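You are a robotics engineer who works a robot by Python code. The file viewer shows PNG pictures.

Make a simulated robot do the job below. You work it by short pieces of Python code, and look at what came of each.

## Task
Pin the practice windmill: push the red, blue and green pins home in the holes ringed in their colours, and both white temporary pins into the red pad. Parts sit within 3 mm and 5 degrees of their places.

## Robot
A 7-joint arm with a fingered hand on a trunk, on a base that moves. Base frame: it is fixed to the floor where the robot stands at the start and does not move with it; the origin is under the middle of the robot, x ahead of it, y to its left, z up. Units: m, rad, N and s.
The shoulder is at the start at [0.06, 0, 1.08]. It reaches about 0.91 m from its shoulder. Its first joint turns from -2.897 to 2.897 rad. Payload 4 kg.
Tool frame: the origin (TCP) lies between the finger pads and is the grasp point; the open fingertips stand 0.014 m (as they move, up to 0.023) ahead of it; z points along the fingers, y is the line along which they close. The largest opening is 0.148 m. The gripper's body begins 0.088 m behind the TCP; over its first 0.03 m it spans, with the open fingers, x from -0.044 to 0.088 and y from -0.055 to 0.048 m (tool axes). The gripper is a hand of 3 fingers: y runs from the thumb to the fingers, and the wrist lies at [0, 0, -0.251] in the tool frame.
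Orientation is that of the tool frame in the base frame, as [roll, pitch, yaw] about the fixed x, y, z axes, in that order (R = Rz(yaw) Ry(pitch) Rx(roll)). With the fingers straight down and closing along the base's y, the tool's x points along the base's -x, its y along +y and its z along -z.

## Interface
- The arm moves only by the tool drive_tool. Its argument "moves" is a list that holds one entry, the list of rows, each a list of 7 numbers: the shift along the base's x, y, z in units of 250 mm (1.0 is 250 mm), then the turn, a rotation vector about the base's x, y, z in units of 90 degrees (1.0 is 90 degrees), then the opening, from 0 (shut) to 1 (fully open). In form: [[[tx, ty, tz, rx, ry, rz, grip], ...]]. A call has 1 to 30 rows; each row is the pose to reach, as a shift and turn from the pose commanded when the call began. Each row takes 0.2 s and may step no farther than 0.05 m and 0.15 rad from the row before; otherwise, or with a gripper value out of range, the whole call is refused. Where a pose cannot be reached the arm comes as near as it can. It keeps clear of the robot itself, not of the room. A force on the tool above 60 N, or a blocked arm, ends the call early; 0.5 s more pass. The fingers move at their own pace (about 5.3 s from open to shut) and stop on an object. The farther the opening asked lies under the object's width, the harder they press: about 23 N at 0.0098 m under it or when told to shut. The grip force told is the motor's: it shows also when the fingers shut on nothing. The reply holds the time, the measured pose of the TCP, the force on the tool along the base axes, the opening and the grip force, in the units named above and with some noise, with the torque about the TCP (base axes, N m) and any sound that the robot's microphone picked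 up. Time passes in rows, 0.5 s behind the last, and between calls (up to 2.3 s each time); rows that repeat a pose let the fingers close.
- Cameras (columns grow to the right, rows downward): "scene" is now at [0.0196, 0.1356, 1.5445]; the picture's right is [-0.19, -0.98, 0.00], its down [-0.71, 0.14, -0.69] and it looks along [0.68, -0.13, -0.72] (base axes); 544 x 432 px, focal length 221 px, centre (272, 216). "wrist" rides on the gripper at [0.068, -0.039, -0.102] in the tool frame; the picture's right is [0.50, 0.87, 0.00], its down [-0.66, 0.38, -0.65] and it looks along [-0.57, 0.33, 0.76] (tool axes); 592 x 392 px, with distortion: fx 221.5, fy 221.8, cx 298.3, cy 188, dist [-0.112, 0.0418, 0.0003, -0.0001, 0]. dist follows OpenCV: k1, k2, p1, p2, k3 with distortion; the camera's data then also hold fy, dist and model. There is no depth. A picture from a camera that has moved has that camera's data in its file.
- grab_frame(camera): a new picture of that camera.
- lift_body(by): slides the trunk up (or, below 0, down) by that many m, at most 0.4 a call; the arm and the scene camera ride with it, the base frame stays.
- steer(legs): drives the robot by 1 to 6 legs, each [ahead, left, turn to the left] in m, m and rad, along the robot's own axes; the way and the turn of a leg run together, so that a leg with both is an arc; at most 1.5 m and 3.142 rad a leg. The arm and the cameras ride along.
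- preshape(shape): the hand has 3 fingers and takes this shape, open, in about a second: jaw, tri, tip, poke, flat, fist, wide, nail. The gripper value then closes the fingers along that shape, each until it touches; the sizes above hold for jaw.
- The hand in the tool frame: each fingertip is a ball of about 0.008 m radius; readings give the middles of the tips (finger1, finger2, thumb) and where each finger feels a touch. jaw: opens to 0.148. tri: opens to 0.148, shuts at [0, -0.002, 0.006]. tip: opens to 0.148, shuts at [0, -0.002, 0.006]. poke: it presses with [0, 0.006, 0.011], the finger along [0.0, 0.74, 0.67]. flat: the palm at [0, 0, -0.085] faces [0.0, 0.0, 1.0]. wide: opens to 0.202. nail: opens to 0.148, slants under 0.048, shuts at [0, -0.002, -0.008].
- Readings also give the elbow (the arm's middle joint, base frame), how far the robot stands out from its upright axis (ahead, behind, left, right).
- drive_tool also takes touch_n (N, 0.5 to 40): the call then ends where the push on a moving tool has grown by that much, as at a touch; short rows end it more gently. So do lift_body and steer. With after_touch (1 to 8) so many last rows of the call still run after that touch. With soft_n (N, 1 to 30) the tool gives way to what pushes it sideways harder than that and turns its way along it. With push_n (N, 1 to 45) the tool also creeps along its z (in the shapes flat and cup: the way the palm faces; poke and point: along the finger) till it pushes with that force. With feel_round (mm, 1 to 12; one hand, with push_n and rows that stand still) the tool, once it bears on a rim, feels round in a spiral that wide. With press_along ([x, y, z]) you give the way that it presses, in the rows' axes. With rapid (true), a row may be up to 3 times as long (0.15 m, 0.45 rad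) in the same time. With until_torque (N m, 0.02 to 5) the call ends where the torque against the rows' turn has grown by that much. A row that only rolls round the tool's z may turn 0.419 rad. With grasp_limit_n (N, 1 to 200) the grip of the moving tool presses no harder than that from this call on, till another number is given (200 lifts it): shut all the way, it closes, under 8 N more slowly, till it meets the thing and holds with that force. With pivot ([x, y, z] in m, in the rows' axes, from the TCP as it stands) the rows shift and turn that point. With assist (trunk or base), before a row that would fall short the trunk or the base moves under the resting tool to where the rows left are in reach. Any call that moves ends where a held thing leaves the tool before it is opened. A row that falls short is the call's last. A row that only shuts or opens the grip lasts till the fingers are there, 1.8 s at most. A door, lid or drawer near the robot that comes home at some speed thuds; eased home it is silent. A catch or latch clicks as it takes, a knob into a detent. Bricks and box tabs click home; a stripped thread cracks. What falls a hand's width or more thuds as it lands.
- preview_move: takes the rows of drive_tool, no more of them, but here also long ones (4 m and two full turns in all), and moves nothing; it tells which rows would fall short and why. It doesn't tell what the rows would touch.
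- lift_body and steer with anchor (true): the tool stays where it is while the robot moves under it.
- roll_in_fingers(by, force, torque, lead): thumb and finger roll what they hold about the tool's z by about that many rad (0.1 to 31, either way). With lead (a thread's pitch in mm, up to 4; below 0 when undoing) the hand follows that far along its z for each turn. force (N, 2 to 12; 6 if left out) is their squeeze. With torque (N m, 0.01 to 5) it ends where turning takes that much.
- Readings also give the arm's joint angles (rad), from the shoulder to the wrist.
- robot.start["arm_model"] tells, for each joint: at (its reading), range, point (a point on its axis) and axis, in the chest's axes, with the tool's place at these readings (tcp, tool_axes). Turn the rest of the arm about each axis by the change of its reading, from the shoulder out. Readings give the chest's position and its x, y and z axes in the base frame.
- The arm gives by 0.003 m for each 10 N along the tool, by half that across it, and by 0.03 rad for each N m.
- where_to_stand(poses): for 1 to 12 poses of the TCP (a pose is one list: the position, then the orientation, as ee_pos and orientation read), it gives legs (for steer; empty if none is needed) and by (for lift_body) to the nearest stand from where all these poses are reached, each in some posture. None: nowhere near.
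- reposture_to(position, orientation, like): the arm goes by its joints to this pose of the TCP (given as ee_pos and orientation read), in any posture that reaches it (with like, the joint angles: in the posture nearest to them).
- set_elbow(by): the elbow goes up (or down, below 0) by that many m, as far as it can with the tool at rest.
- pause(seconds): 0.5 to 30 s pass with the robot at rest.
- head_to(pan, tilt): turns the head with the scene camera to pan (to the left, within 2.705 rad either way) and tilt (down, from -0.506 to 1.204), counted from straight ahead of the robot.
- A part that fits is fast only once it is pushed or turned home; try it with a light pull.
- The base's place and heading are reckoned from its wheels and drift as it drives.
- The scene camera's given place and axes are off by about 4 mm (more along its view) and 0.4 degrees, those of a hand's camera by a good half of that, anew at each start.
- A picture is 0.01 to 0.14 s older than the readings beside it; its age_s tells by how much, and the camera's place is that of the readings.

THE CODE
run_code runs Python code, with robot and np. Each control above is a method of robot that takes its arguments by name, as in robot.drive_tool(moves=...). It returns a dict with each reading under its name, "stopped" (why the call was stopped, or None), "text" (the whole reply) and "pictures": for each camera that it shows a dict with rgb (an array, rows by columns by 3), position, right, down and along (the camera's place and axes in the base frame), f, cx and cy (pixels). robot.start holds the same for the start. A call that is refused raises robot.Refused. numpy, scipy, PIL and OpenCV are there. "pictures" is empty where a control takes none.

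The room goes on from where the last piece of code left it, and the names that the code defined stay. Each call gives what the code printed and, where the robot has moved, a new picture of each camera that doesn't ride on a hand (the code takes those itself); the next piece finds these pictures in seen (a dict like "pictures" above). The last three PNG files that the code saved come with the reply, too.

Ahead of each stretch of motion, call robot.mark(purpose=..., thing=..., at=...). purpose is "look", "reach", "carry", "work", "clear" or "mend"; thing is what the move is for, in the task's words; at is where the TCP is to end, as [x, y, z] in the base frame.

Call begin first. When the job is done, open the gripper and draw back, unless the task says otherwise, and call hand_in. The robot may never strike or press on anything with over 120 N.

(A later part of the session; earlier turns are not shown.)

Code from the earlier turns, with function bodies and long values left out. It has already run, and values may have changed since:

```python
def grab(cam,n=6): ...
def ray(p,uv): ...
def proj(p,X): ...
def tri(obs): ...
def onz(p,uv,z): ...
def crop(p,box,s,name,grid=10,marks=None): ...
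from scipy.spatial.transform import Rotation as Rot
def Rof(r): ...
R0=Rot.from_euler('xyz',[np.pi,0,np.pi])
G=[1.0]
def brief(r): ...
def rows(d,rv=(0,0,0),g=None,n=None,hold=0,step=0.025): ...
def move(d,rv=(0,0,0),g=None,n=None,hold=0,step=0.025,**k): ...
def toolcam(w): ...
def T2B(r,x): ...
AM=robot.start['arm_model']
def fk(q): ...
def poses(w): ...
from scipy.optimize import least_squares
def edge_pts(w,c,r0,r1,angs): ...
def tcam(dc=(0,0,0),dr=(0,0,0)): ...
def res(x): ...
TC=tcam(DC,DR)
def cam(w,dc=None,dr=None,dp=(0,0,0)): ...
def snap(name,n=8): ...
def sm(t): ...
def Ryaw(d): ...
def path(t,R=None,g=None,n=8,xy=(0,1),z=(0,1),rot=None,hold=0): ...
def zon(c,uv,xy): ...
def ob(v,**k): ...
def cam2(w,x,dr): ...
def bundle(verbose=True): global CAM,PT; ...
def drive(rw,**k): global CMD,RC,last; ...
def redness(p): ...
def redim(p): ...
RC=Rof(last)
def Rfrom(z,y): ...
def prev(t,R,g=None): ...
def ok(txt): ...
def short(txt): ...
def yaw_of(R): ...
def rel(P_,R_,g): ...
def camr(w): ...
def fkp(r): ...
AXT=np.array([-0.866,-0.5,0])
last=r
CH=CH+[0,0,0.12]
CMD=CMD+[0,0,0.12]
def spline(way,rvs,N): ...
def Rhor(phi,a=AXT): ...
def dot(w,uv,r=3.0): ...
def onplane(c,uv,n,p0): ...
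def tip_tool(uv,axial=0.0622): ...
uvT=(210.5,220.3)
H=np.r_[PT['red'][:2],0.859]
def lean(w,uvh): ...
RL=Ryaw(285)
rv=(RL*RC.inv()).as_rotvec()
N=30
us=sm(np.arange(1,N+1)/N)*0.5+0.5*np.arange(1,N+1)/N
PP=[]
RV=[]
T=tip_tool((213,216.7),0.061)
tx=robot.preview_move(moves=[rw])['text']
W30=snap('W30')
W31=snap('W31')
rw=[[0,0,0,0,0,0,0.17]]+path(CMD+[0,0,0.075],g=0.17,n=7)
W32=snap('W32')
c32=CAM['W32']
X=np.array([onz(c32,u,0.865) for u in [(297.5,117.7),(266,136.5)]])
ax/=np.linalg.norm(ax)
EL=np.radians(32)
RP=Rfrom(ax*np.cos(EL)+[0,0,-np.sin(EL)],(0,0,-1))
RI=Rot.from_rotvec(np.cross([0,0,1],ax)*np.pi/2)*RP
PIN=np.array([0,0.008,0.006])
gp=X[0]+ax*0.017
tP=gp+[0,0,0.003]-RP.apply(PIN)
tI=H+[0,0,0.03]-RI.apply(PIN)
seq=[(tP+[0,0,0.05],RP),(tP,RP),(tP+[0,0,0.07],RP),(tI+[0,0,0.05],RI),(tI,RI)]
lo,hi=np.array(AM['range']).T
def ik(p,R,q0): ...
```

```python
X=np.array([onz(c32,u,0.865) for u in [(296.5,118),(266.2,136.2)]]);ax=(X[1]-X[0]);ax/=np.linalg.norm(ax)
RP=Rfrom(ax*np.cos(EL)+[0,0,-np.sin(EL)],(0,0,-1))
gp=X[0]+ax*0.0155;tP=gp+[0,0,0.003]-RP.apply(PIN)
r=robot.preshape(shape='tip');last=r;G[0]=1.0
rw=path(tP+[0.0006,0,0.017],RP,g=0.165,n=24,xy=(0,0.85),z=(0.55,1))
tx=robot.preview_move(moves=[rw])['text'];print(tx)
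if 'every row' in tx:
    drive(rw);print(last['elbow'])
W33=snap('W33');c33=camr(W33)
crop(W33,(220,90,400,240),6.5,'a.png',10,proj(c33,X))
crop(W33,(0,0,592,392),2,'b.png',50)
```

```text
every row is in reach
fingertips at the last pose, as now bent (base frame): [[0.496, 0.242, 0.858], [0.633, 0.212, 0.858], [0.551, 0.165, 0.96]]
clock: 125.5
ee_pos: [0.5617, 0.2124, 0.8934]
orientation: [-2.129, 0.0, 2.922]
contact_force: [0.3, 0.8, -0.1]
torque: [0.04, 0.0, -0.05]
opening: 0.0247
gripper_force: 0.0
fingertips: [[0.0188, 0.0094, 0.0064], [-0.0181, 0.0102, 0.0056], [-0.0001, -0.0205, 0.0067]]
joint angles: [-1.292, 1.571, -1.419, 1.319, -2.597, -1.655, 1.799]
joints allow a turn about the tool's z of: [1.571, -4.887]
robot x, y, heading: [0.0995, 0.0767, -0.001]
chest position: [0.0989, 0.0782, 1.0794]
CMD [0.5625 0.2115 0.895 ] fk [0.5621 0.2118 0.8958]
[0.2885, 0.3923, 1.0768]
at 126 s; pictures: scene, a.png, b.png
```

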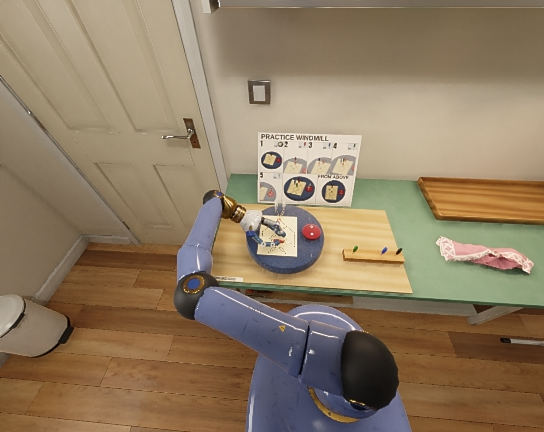

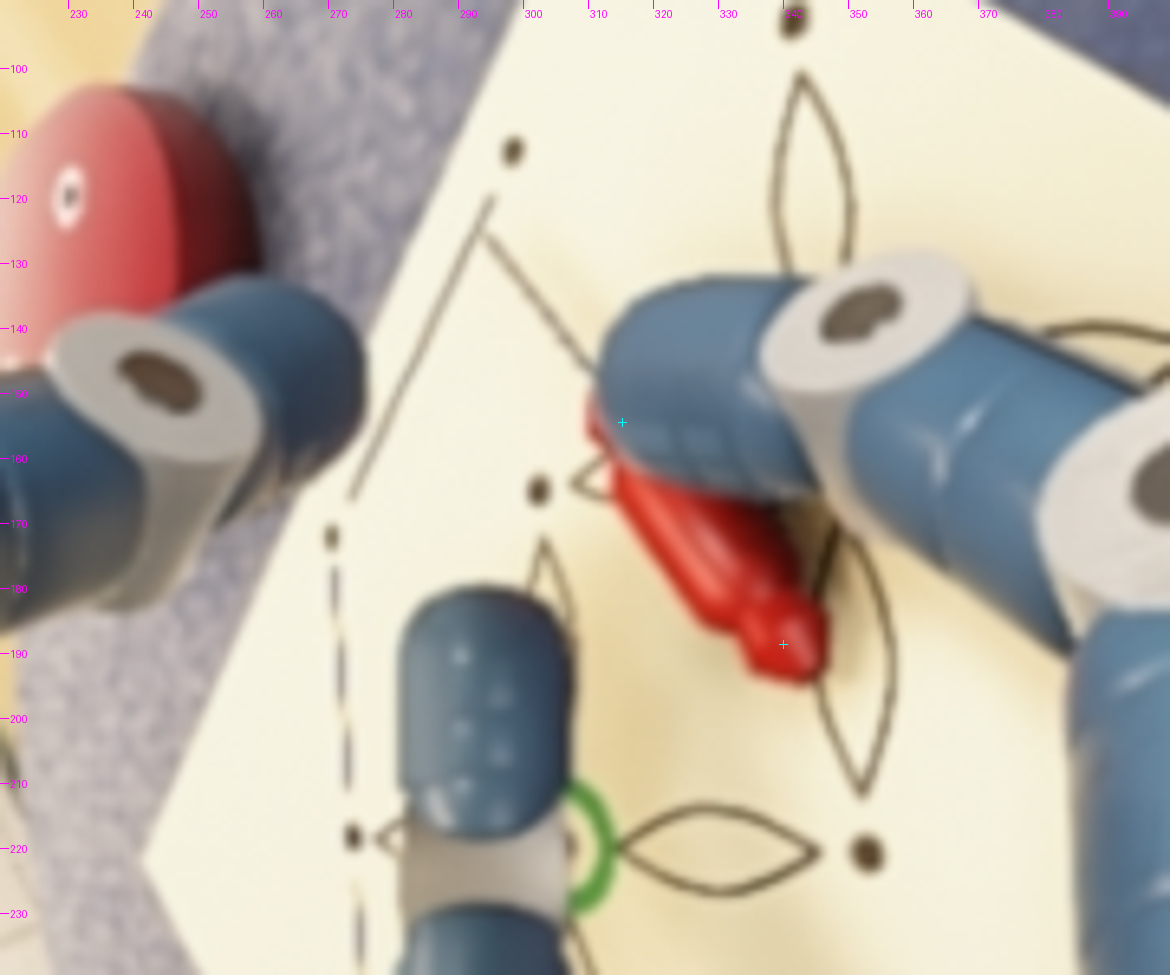

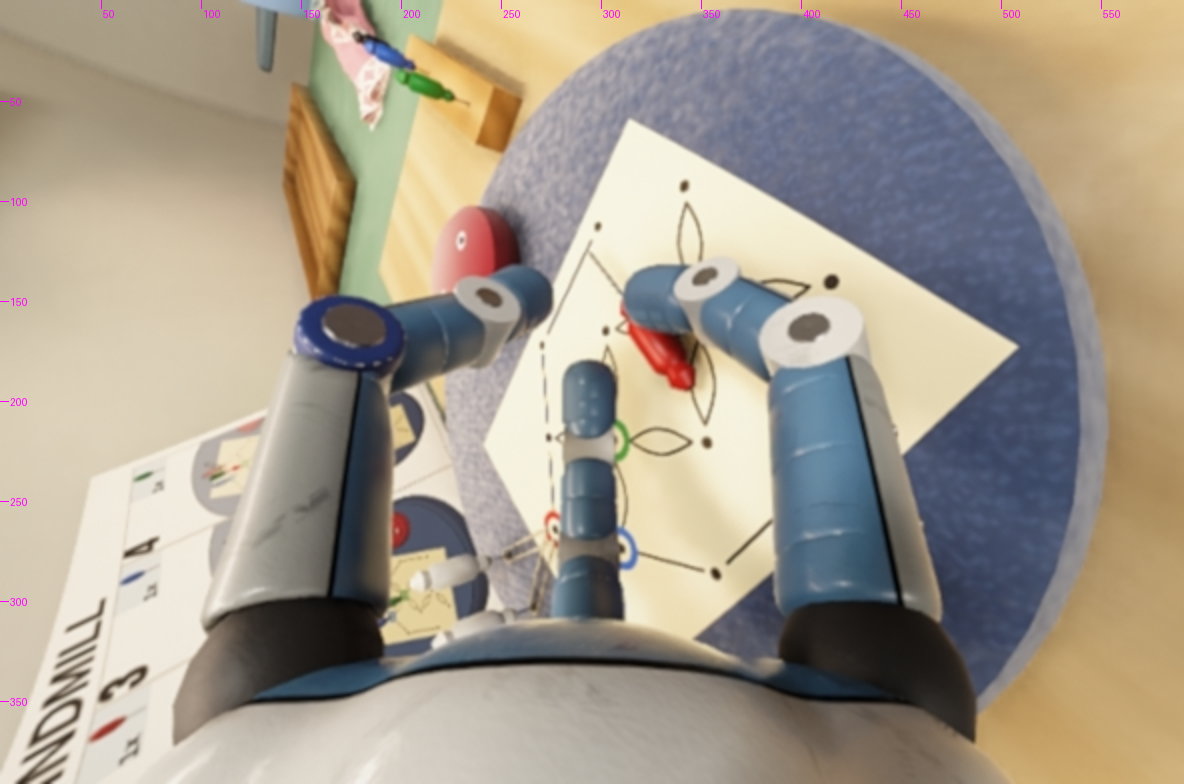

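```python
zs=[0.002,0.006,0.010,0.0125,0.014,0.015,0.0157,0.0164,0.017,0.017,0.017,0.017]
drive([[0,0,-z/.25,0,0,0,G[0]] for z in zs],touch_n=4)
W34=snap('W34');c34=camr(W34)
crop(W34,(220,90,400,240),6.5,'a.png',10,proj(c34,X))
print(c34['tcp']+c34['R'].apply(last['fingertips']))
```

```text
clock: 128.4
ee_pos: [0.5618, 0.2125, 0.88]
orientation: [-2.128, 0.004, 2.921]
contact_force: [0.3, -0.7, 3.7]
mean force: [0.17, 0.1, 3.13]
torque: [0.01, -0.01, 0.06]
opening: 0.0243
gripper_force: 0.2
fingertips: [[0.0184, 0.0089, 0.0058], [-0.0176, 0.0092, 0.0058], [-0.0001, -0.0205, 0.0067]]
touch: [[0.0197, 0.0162, 0.0117], [-0.0201, 0.0154, 0.0107], -]
joint angles: [-1.286, 1.595, -1.401, 1.307, -2.578, -1.646, 1.82]
joints allow a turn about the tool's z of: [1.396, -4.887]
robot x, y, heading: [0.0995, 0.0767, -0.001]
chest position: [0.0987, 0.0781, 1.0794]
CMD [0.5625 0.2115 0.878 ] fk [0.5621 0.2118 0.8792]
[[0.5442 0.2155 0.8686]
 [0.5794 0.2078 0.8684]
 [0.5586 0.1956 0.8931]]
at 128 s; pictures: scene, a.png
```

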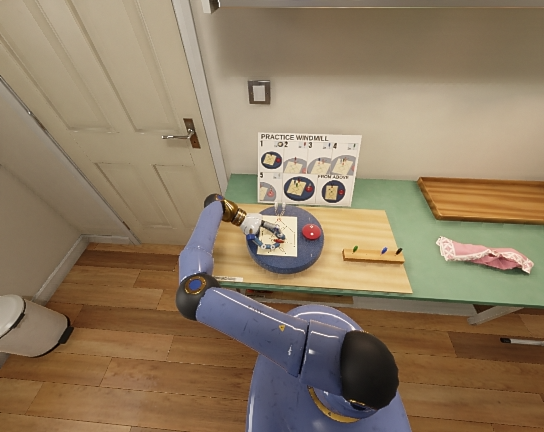

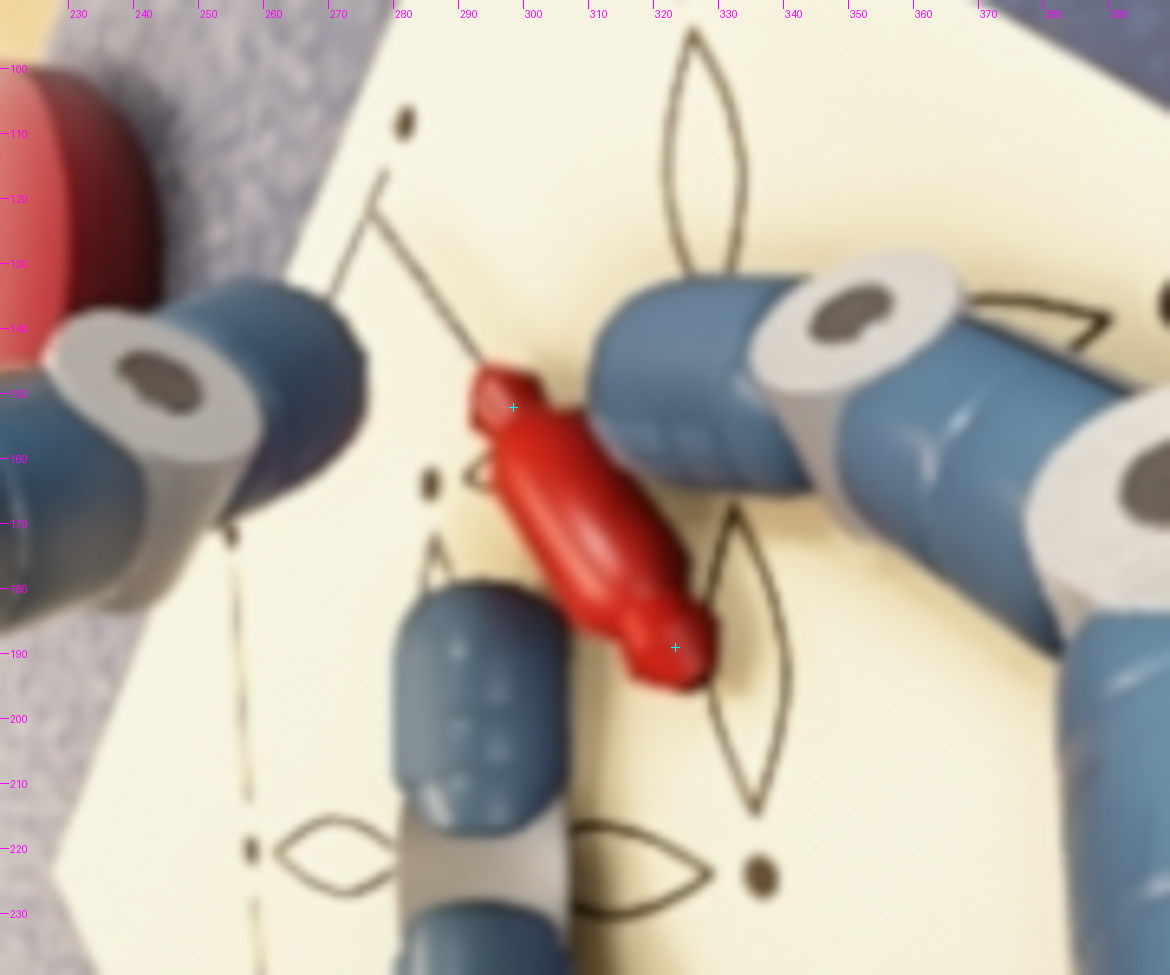

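```python
rw=[[0,0,-0.0006/.25,0,0,0,0.138]]+[[0,0,-0.0013/.25,0,0,0,0.112]]*2+[[0,0,-0.0022/.25,0,0,0,0.06]]*5
drive(rw,grasp_limit_n=5)
W35=snap('W35');c35=camr(W35)
crop(W35,(220,90,400,240),6.5,'a.png',10,proj(c35,X))
print(c35['tcp']+c35['R'].apply(last['fingertips']))
```

```text
clock: 135.4
ee_pos: [0.561, 0.211, 0.8769]
orientation: [-2.129, -0.002, 2.921]
contact_force: [0.2, -0.9, -0.1]
mean force: [0.1, 0.09, 0.04]
torque: [0.02, -0.01, 0.03]
opening: 0.018
gripper_force: 4.9
fingertips: [[0.0118, 0.004, 0.0044], [-0.0118, 0.0064, 0.0035], [0.0005, -0.0123, 0.0042]]
touch: [[0.006, 0.0071, 0.0058], [-0.0063, 0.0069, 0.0053], -]
joint angles: [-1.286, 1.599, -1.4, 1.309, -2.574, -1.642, 1.822]
joints allow a turn about the tool's z of: [1.396, -4.887]
robot x, y, heading: [0.0995, 0.0767, -0.001]
chest position: [0.0989, 0.0782, 1.0794]
CMD [0.5625 0.2115 0.8758] fk [0.5622 0.211  0.8769]
[[0.5496 0.2118 0.8711]
 [0.573  0.2086 0.8695]
 [0.5588 0.201  0.885 ]]
at 136 s; pictures: scene, a.png
```

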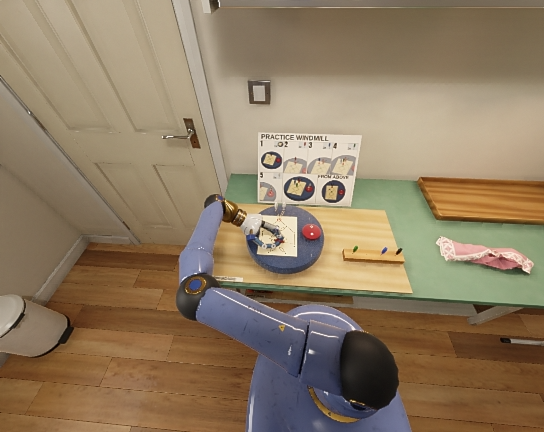

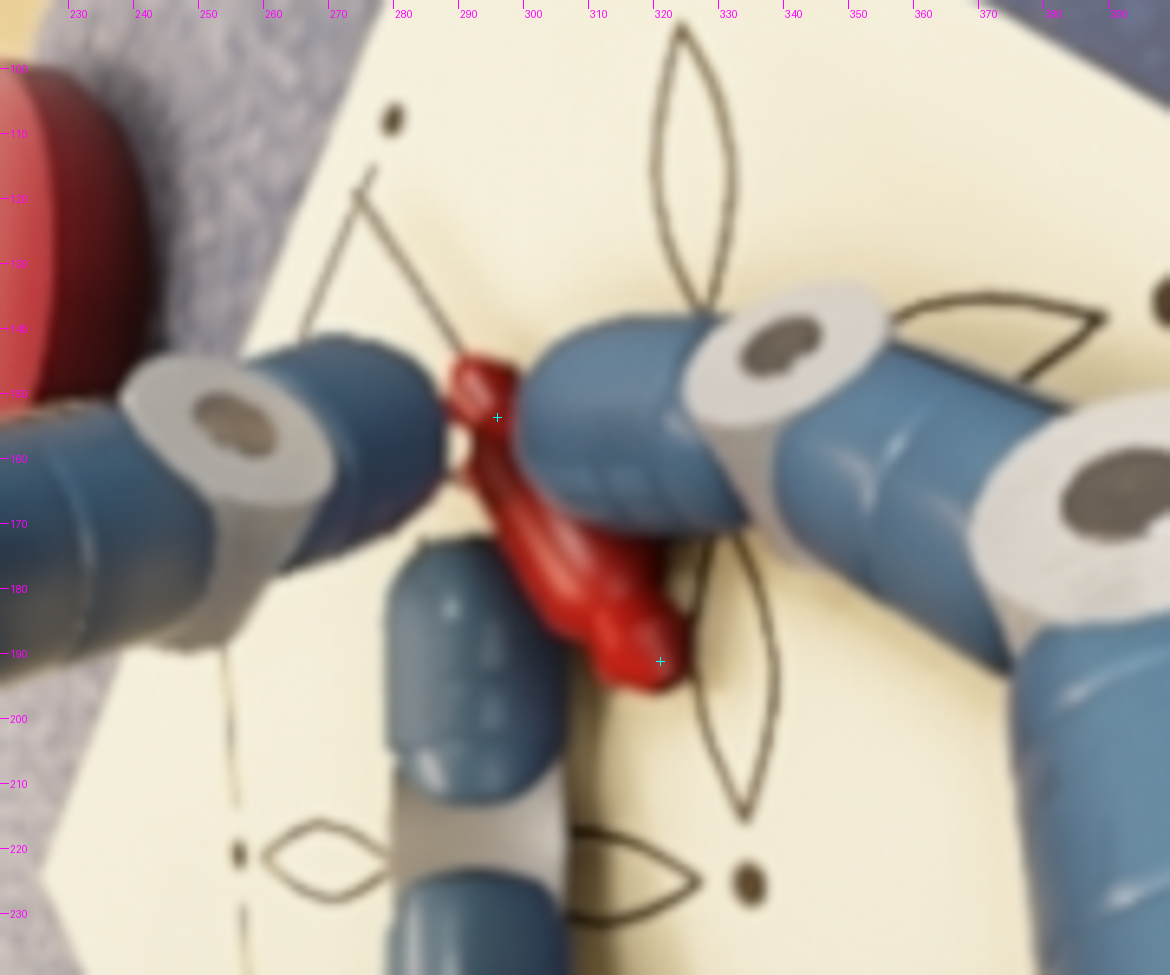

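```python
drive(path(CMD+[0,0,0.012],n=5,hold=5))
W36=snap('W36')
crop(W36,(220,90,400,240),6.5,'a.png',10,proj(c35,X))
```

```text
clock: 140.5
ee_pos: [0.5619, 0.2107, 0.8877]
orientation: [-2.129, -0.002, 2.921]
contact_force: [-0.9, 0.0, -0.2]
mean force: [-0.07, 0.15, -0.16]
torque: [0.02, 0.02, -0.04]
opening: 0.018
gripper_force: 4.9
fingertips: [[0.0118, 0.004, 0.0044], [-0.0118, 0.0064, 0.0035], [0.0005, -0.0123, 0.0042]]
touch: [[0.006, 0.0068, 0.0048], [-0.006, 0.0069, 0.0053], -]
joint angles: [-1.29, 1.583, -1.412, 1.314, -2.588, -1.649, 1.808]
joints allow a turn about the tool's z of: [1.396, -4.887]
robot x, y, heading: [0.0995, 0.0767, -0.001]
chest position: [0.0989, 0.0782, 1.0794]
CMD [0.5625 0.2115 0.8878] fk [0.5626 0.2118 0.8883]
at 142 s; pictures: scene, a.png
```

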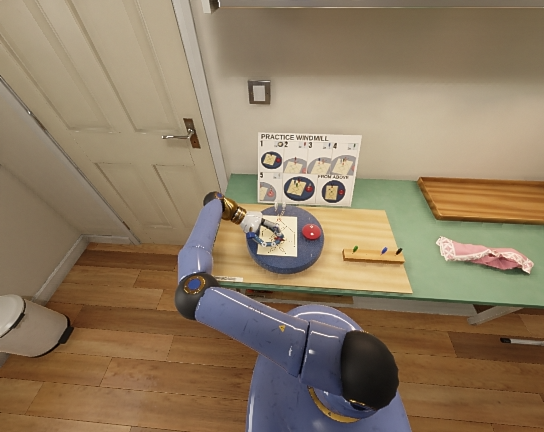

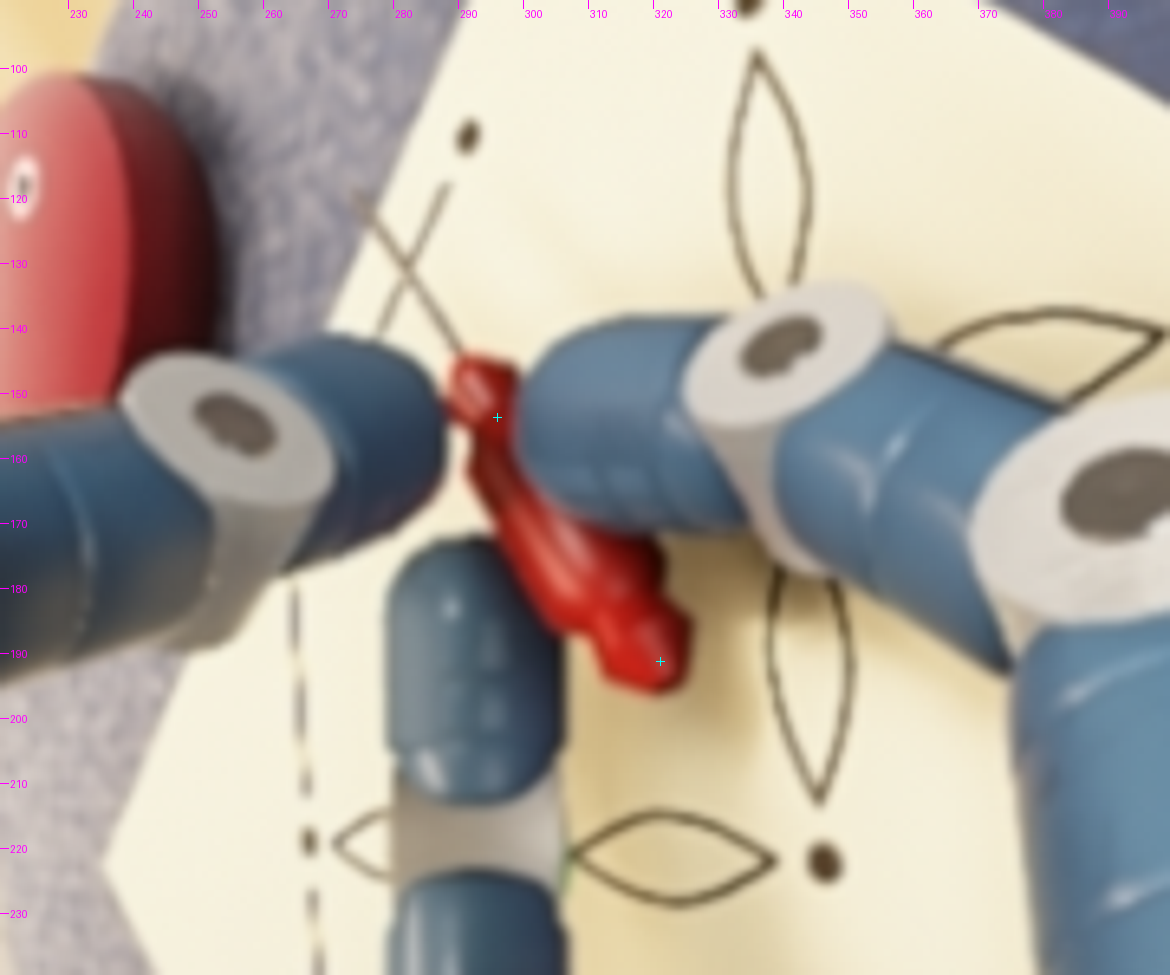

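```python
Y=np.array([onplane(TC,u,np.array([1.,0,0]),[0,0,0]) for u in [(318.5,189),(294,150.5),(274,118)]]);print(Y,np.linalg.norm(np.diff(Y,axis=0),axis=1))
Y0=np.array([c34['R'].inv().apply(onz(c34,u,0.865)-c34['tcp']) for u in [(322.5,188.5),(298,151.5),(276.3,121)]]);print(Y0,np.linalg.norm(np.diff(Y0,axis=0),axis=1))
a=(Y[2]-Y[0]);a/=np.linalg.norm(a);print(np.degrees(np.arctan2(-a[1],a[2])))
RI2=Rot.align_vectors([[0,0,-1],RI.apply([1,0,0])],[a,[1,0,0]],weights=[1e4,1])[0]
RI2=Rot.from_euler('z',-12,degrees=True)*RI2
T=Y[2];H=np.r_[PT['red'][:2],0.859]
t=H+[0.0006,0,0.025]-RI2.apply(T);print(t)
rw=path(t,RI2,n=28,xy=(0.35,1),z=(0,0.5),rot=(0.03,0.97))
tx=robot.preview_move(moves=[rw])['text'];print(tx)
if 'every row' in tx:
    drive(rw);print(last['elbow'])
W37=snap('W37');c37=camr(W37)
crop(W37,(210,70,370,210),7,'a.png',10,[proj(c37,H),(274,118)])
```

```text
[[ 0.      0.0163 -0.0063]
 [ 0.     -0.0003  0.022 ]
 [ 0.     -0.0177  0.0535]] [0.0328 0.036 ]
[[-0.      0.0193 -0.0041]
 [ 0.0002  0.0026  0.0228]
 [-0.0005 -0.0154  0.0516]] [0.0316 0.034 ]
29.64203612975136
[0.6623 0.1963 0.9392]
every row is in reach
fingertips at the last pose, as now bent (base frame): [[0.653, 0.207, 0.938], [0.675, 0.198, 0.939], [0.658, 0.189, 0.93]]
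clock: 149.5
ee_pos: [0.6613, 0.1945, 0.939]
orientation: [2.629, 0.007, 2.717]
contact_force: [-0.3, 0.2, 0.4]
torque: [0.0, 0.01, 0.0]
opening: 0.018
gripper_force: 4.9
fingertips: [[0.0118, 0.004, 0.0044], [-0.0118, 0.0064, 0.0035], [0.0005, -0.0123, 0.0042]]
touch: [[0.0068, 0.0067, 0.0044], [-0.0056, 0.0067, 0.0045], -]
joint angles: [-0.843, 0.876, -1.185, 1.847, -1.702, -1.288, 1.098]
joints allow a turn about the tool's z of: [1.92, -4.189]
robot x, y, heading: [0.0995, 0.0767, -0.001]
chest position: [0.099, 0.0781, 1.0794]
CMD [0.6623 0.1963 0.9392] fk [0.6614 0.1951 0.9401]
[0.365, 0.2535, 1.2835]
at 151 s; pictures: scene, a.png
```

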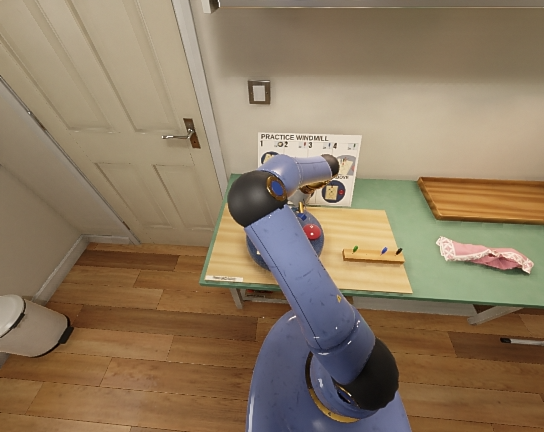

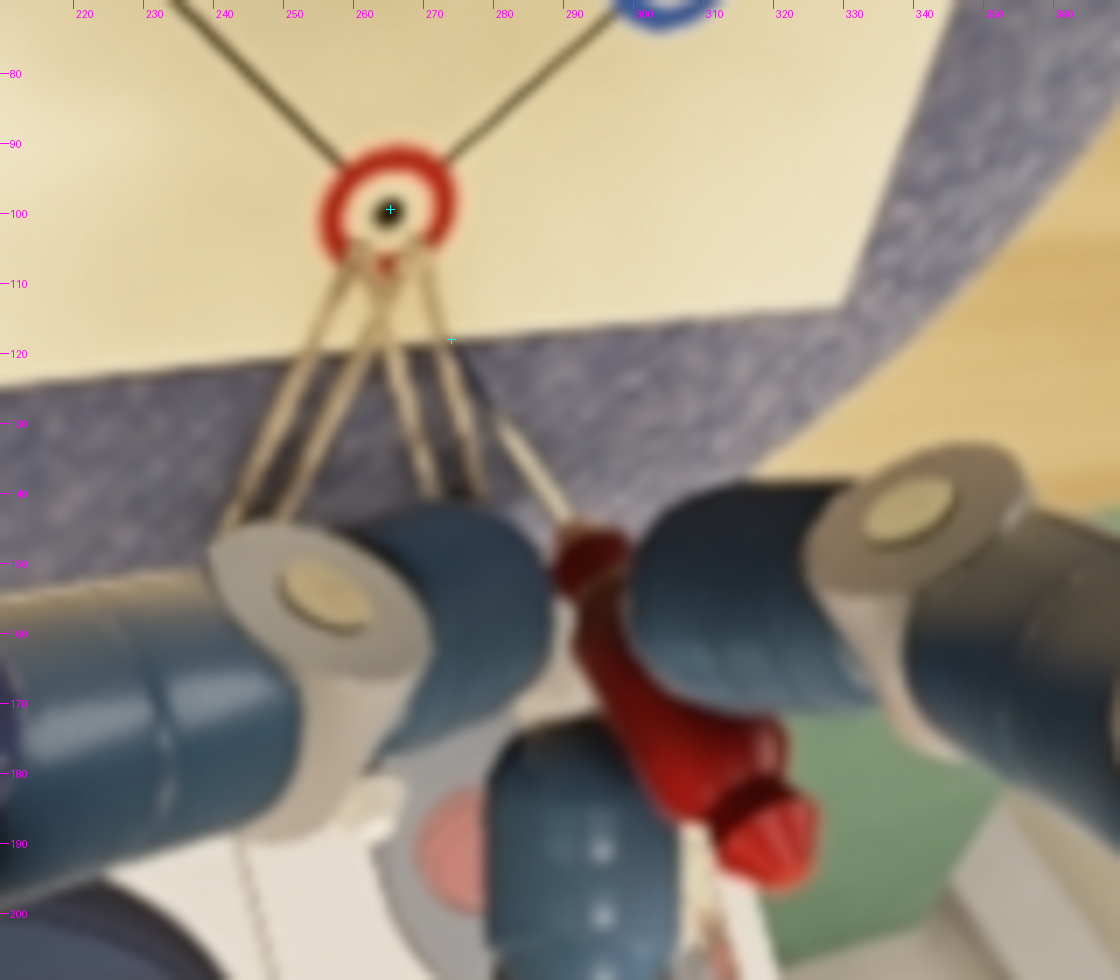

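```python
uvT=(274,118);v=ray(TC,uvT)
ts=np.arange(0.15,0.2,0.0001);Pp=TC['position']+ts[:,None]*v
T=Pp[np.abs(np.linalg.norm(Pp-Y[0],axis=1)-0.0665).argmin()];print(T)
def aim(w,uvh,T,zh,back=0.0,r=3.5):
    c=camr(w);uv=dot(w,uvh,r);h=onz(c,uv,zh);tp=c['tcp']+c['R'].apply(T);vr=tp-c['position'];vr/=np.linalg.norm(vr)
    d=h-back*vr-tp;print('hole px',uv,'tip px',proj(TC,T),'hole',h,'d',d);return d
d=aim(W37,(265,100),T,0.859,0.004)
drive(path(CMD+d,n=7,xy=(0,0.7)),touch_n=3)
W38=snap('W38');c38=camr(W38)
crop(W38,(240,90,340,200),9,'a.png',10,[uvT])
d=aim(W38,proj(c38,H),T,0.859,0)
```

```text
[ 0.0012 -0.018   0.0506]
hole px [265.0629 100.067 ] tip px [274. 118.] hole [0.6668 0.2063 0.859 ] d [ 0.0001  0.0017 -0.0244]
clock: 154.3
ee_pos: [0.6619, 0.1966, 0.9152]
orientation: [2.629, 0.007, 2.719]
contact_force: [0.0, 0.3, -0.3]
torque: [0.01, 0.01, 0.03]
opening: 0.018
gripper_force: 4.3
fingertips: [[0.0118, 0.004, 0.0044], [-0.0118, 0.0064, 0.0035], [0.0005, -0.0123, 0.0042]]
touch: [[0.0054, 0.0071, 0.0048], [-0.0054, 0.0067, 0.0049], -]
joint angles: [-0.824, 0.909, -1.14, 1.859, -1.658, -1.258, 1.059]
joints allow a turn about the tool's z of: [1.92, -4.014]
robot x, y, heading: [0.0995, 0.0767, -0.001]
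chest position: [0.099, 0.0782, 1.0794]
CMD [0.6624 0.198  0.9148] fk [0.6622 0.1972 0.9162]
hole px [273.5881 117.8905] tip px [274. 118.] hole [0.6673 0.2069 0.859 ] d [ 0.0026  0.0012 -0.0036]
at 155 s; pictures: scene, a.png
```

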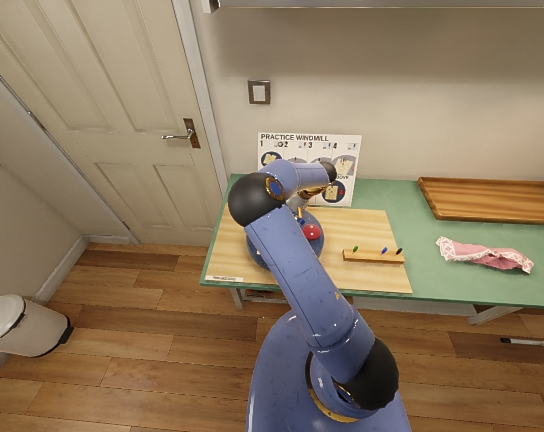

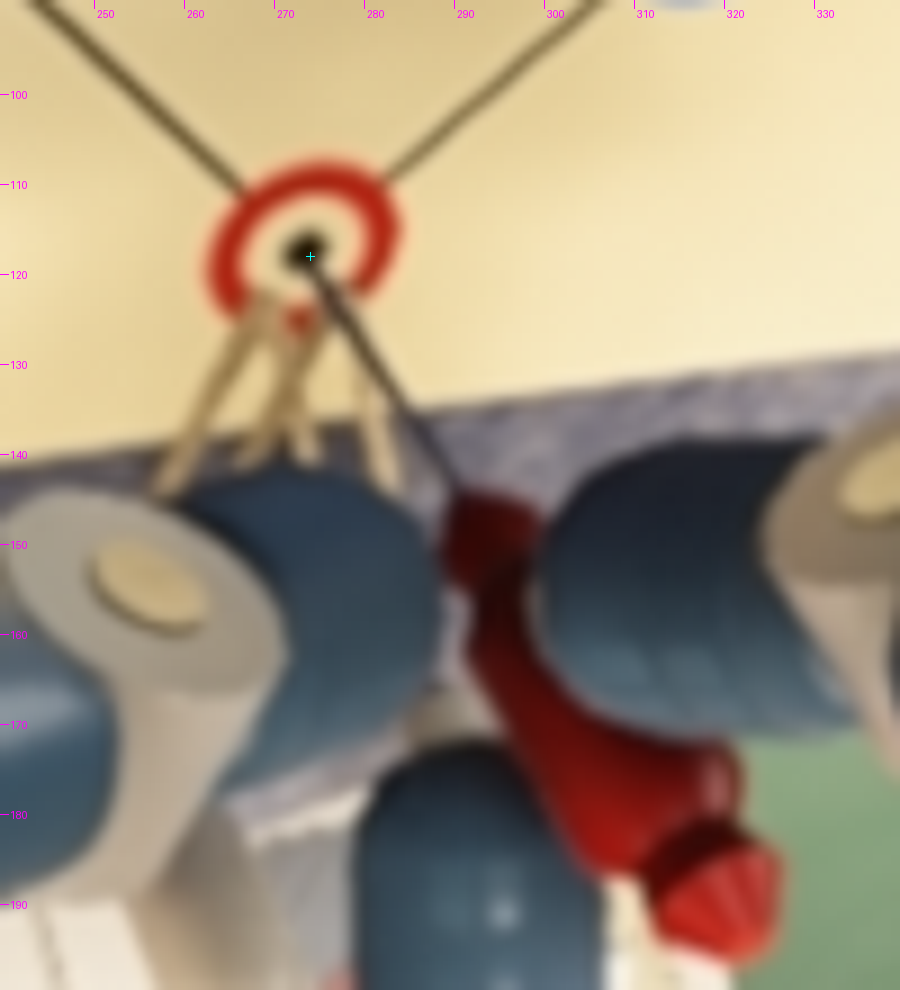

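```python
robot.mark(purpose='work',thing='red pin',at=[0.665,0.199,0.893])
def through(ps,hold=4,g=None):
    rw=[[float(x) for x in list(np.array(p)/.25)+[0,0,0,G[0] if g is None else g]] for p in ps];return rw+[rw[-1]]*hold
ps=[d*0.35,d*0.7,d]+[d+[0,0,-0.001*i] for i in range(1,7)]
drive(through(ps,5),touch_n=4)
W39=snap('W39');c39=camr(W39)
crop(W39,(240,90,340,200),9,'a.png',10,[uvT,(294,150.5),(318.5,189)])
print('knob',c39['tcp']+c39['R'].apply(Y[0]),'tip',c39['tcp']+c39['R'].apply(T),onz(c39,dot(W39,proj(c39,H),3.5),0.859))
```

```text
clock: 158.4
ee_pos: [0.6641, 0.1996, 0.905]
orientation: [2.628, 0.007, 2.716]
contact_force: [0.5, 0.0, 0.9]
mean force: [-0.24, -0.43, 1.47]
torque: [0.04, 0.01, 0.05]
opening: 0.0164
gripper_force: 5.4
fingertips: [[0.0118, 0.004, 0.0044], [-0.0117, 0.0053, 0.0041], [0.0003, -0.0114, 0.0035]]
touch: [[0.0061, 0.0067, 0.0045], [-0.0056, 0.0069, 0.0052], -]
joint angles: [-0.82, 0.941, -1.133, 1.85, -1.628, -1.262, 1.052]
joints allow a turn about the tool's z of: [1.92, -4.014]
robot x, y, heading: [0.0995, 0.0767, -0.001]
chest position: [0.0988, 0.0781, 1.0795]
CMD [0.6651 0.1993 0.9053] fk [0.6652 0.1999 0.9059]
knob [0.6693 0.2098 0.9192] tip [0.6679 0.2083 0.8528] [0.667  0.2071 0.859 ]
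at 159 s; pictures: scene, a.png
```

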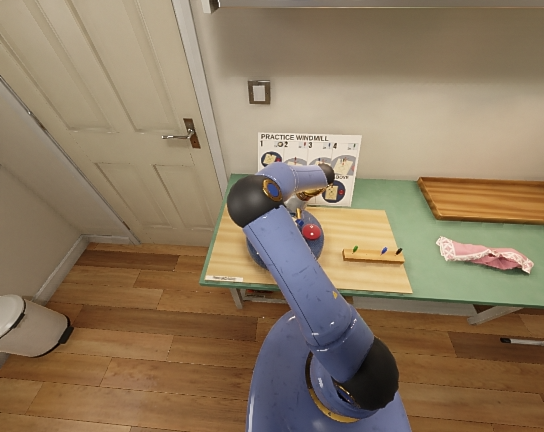

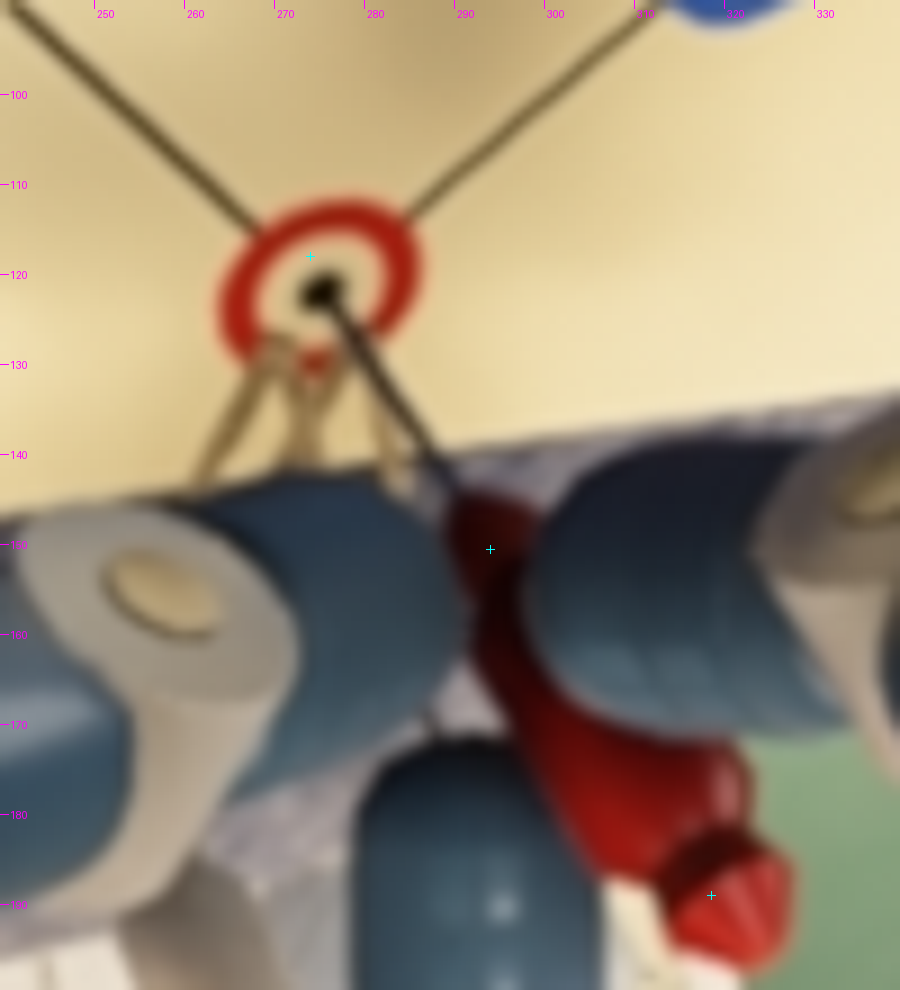

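```python
ps=[np.array([-0.0018,-0.0022,0])*min(1,i/3)+[0,0,-0.001*i] for i in range(1,9)]
drive(through(ps,5),touch_n=5)
W40=snap('W40');c=camr(W40)
crop(W40,(240,90,340,200),9,'a.png',10,[uvT,(294,150.5),(318.5,189)])
print('knob',c['tcp']+c['R'].apply(Y[0]),'tip',c['tcp']+c['R'].apply(T),onz(c,dot(W40,proj(c,H),3.5),0.859))
```

```text
clock: 164.6
ee_pos: [0.6614, 0.1975, 0.8968]
orientation: [2.628, 0.007, 2.716]
contact_force: [-0.7, -0.1, 0.3]
mean force: [-0.14, -0.79, 0.27]
torque: [0.02, -0.01, 0.03]
opening: 0.0079
gripper_force: 0.1
fingertips: [[0.0115, 0.0063, 0.0055], [-0.0131, 0.0061, 0.0066], [-0.0002, -0.0132, 0.006]]
touch: [[0.0046, 0.0092, 0.0082], [-0.0062, 0.0092, 0.008], -]
joint angles: [-0.813, 0.948, -1.121, 1.866, -1.616, -1.253, 1.028]
joints allow a turn about the tool's z of: [1.92, -4.014]
robot x, y, heading: [0.0995, 0.0767, -0.001]
chest position: [0.0989, 0.0781, 1.0795]
CMD [0.6633 0.1971 0.8973] fk [0.662  0.1968 0.8976]
knob [0.6661 0.2066 0.9107] tip [0.6646 0.2052 0.8442] [0.6665 0.2066 0.859 ]
at 165 s; pictures: scene, a.png
```

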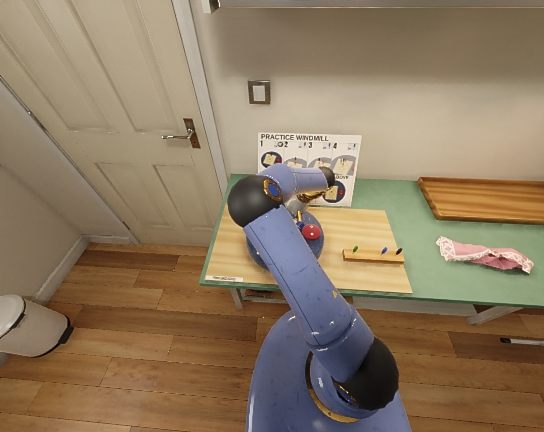

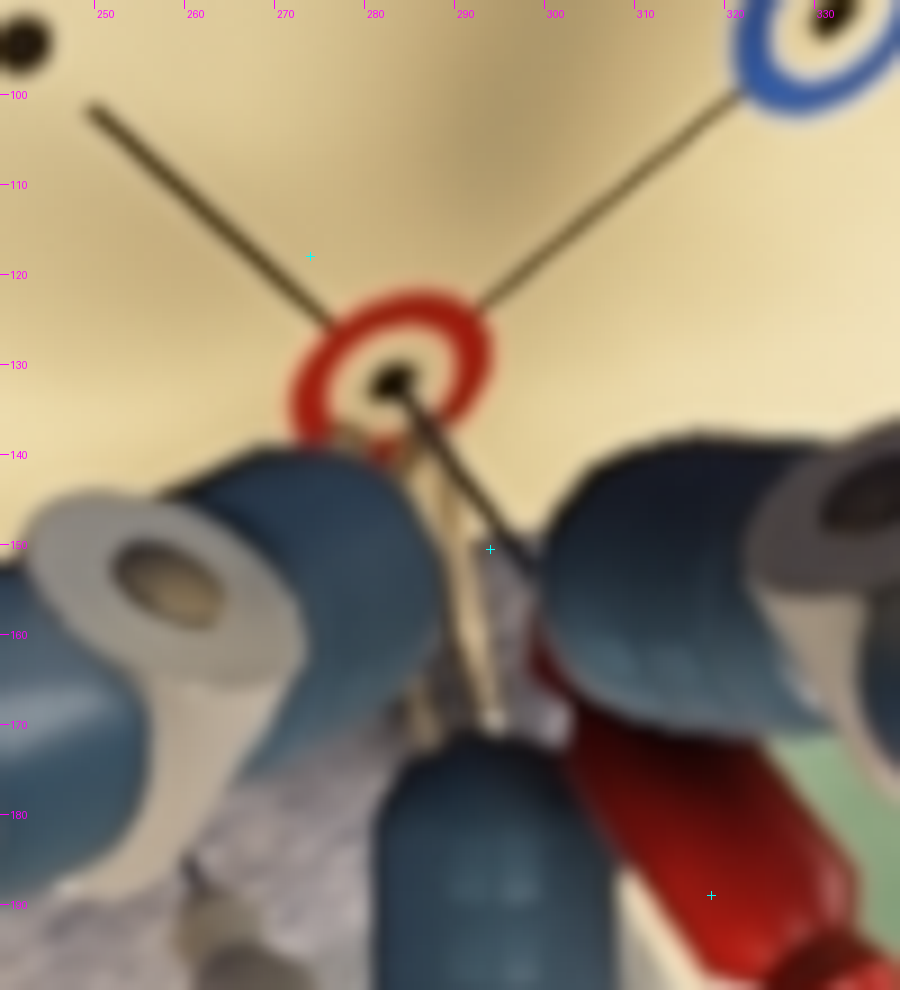

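```python
W41=snap('W41');c=camr(W41)
h=onz(c,(283,132),0.859)
crop(W41,(260,110,370,230),9,'a.png',5,proj(c,[h+[0,0,z] for z in (0.01,0.02,0.03,0.04,0.05,0.06,0.07)]))
crop(W41,(0,0,592,392),2,'b.png',50)
print(c['tcp']+c['R'].apply([[0.0046,0.0092,0.0082],[-0.0062,0.0092,0.008]])-h)
print(c['tcp']+c['R'].apply(last['fingertips'])-h)
```

```text
[[-0.0036  0.0031  0.0355]
 [ 0.0062 -0.0014  0.0358]]
[[-0.0115  0.0024  0.0364]
 [ 0.0111 -0.0074  0.0355]
 [-0.0077 -0.0177  0.0265]]
at 165 s; pictures: a.png, b.png
```

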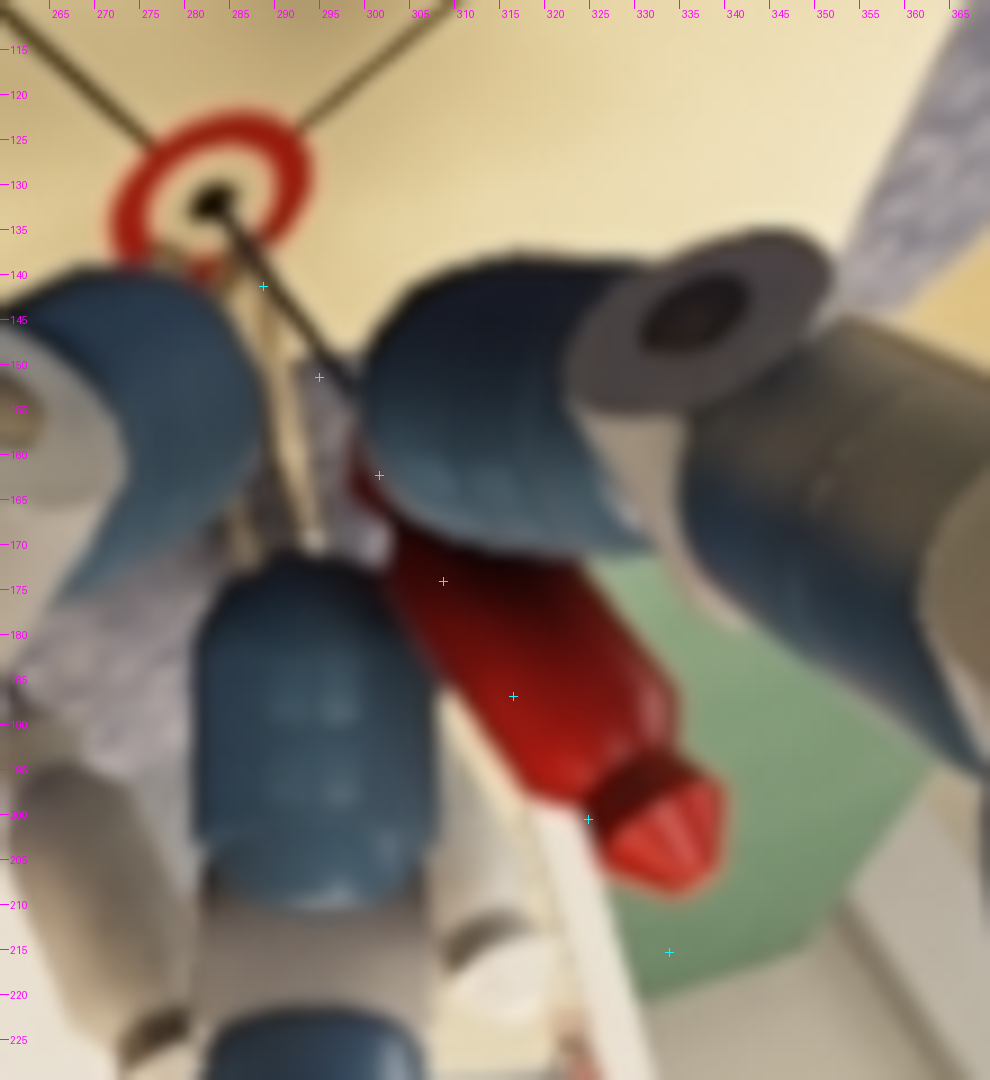

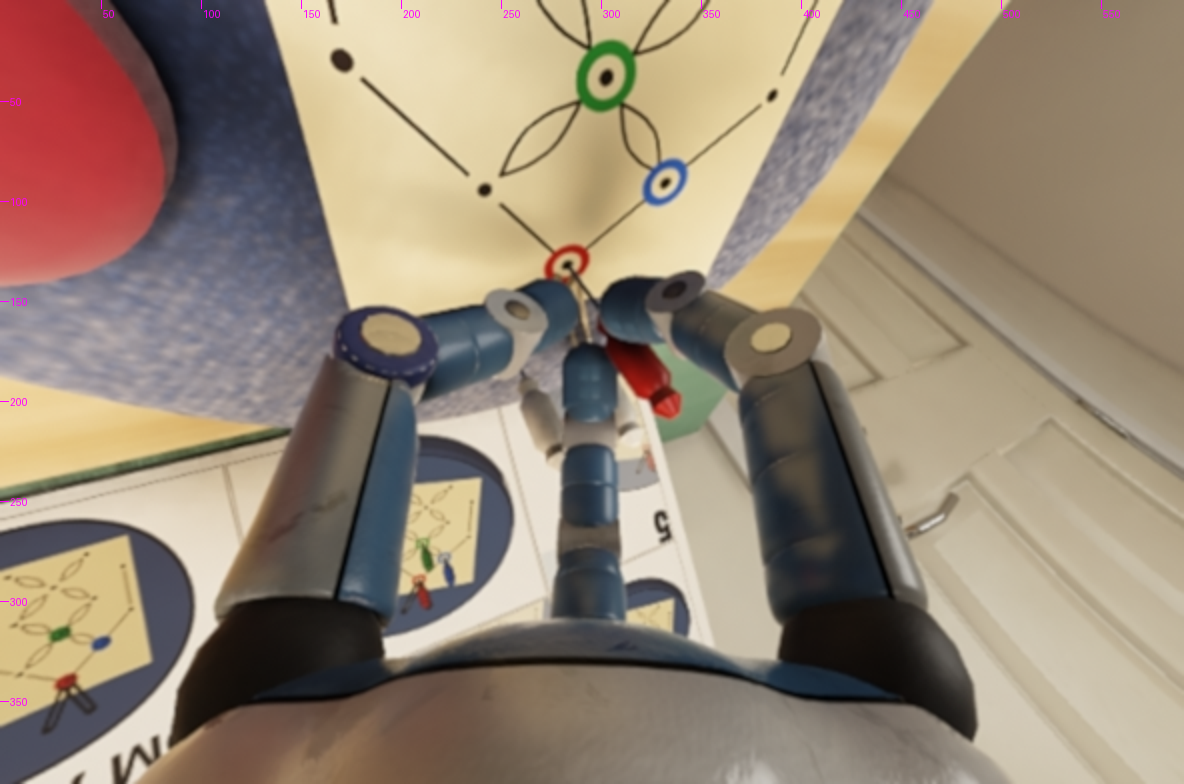

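```python
robot.mark(purpose='mend',thing='red pin',at=[0.667,0.207,0.909])
Cc=np.array([0,0,0.006]);c0=CMD+RC.apply(Cc);e=CMD-c['tcp'];print(e)
c1=h+[0.0004,0.0008,0.044]+[0.0007,0,0]
Ra=Ryaw(-24.4);rva=(Ra*RC.inv()).as_rotvec()
PP=[];RV=[];N=16
for i in range(1,N+1):
    u=i/N;R=Rot.from_euler('z',48*sm((u-0.3)/0.7),degrees=True)*Rot.from_rotvec(rva*sm(u/0.6))*RC
    PP.append(c0+(c1-c0)*sm(u/0.35)-R.apply(Cc));RV.append((R*RC.inv()).as_rotvec())
rw=[[0,0,0,0,0,0,0.17]]+rel(PP,RV,0.17)
tx=robot.preview_move(moves=[rw])['text'];print(tx)
if 'every row' in tx: drive(rw)
W42=snap('W42');c=camr(W42)
crop(W42,(240,110,350,230),9,'a.png',5,proj(c,[h+[0,0,z] for z in (0,0.028,0.044,0.061,0.066)]))
```

```text
[0.0017 0.0006 0.0001]
every row is in reach
fingertips at the last pose, as now bent (base frame): [[0.653, 0.208, 0.903], [0.675, 0.219, 0.902], [0.671, 0.195, 0.903]]
clock: 168.7
ee_pos: [0.6656, 0.2065, 0.91]
orientation: [-3.14, 0.0, -2.731]
contact_force: [0.7, 0.8, 0.5]
torque: [0.0, 0.0, -0.01]
opening: 0.0255
gripper_force: 0.0
fingertips: [[0.0177, 0.01, 0.0061], [-0.0178, 0.0113, 0.0069], [-0.0006, -0.0211, 0.0054]]
joint angles: [-0.939, 1.049, -1.192, 1.517, -2.142, -1.271, 0.773]
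joints allow a turn about the tool's z of: [2.269, -4.189]
robot x, y, heading: [0.0995, 0.0767, -0.001]
chest position: [0.099, 0.0778, 1.0811]
CMD [0.6671 0.207  0.909 ] fk [0.667  0.2065 0.9097]
at 169 s; pictures: scene, a.png
```

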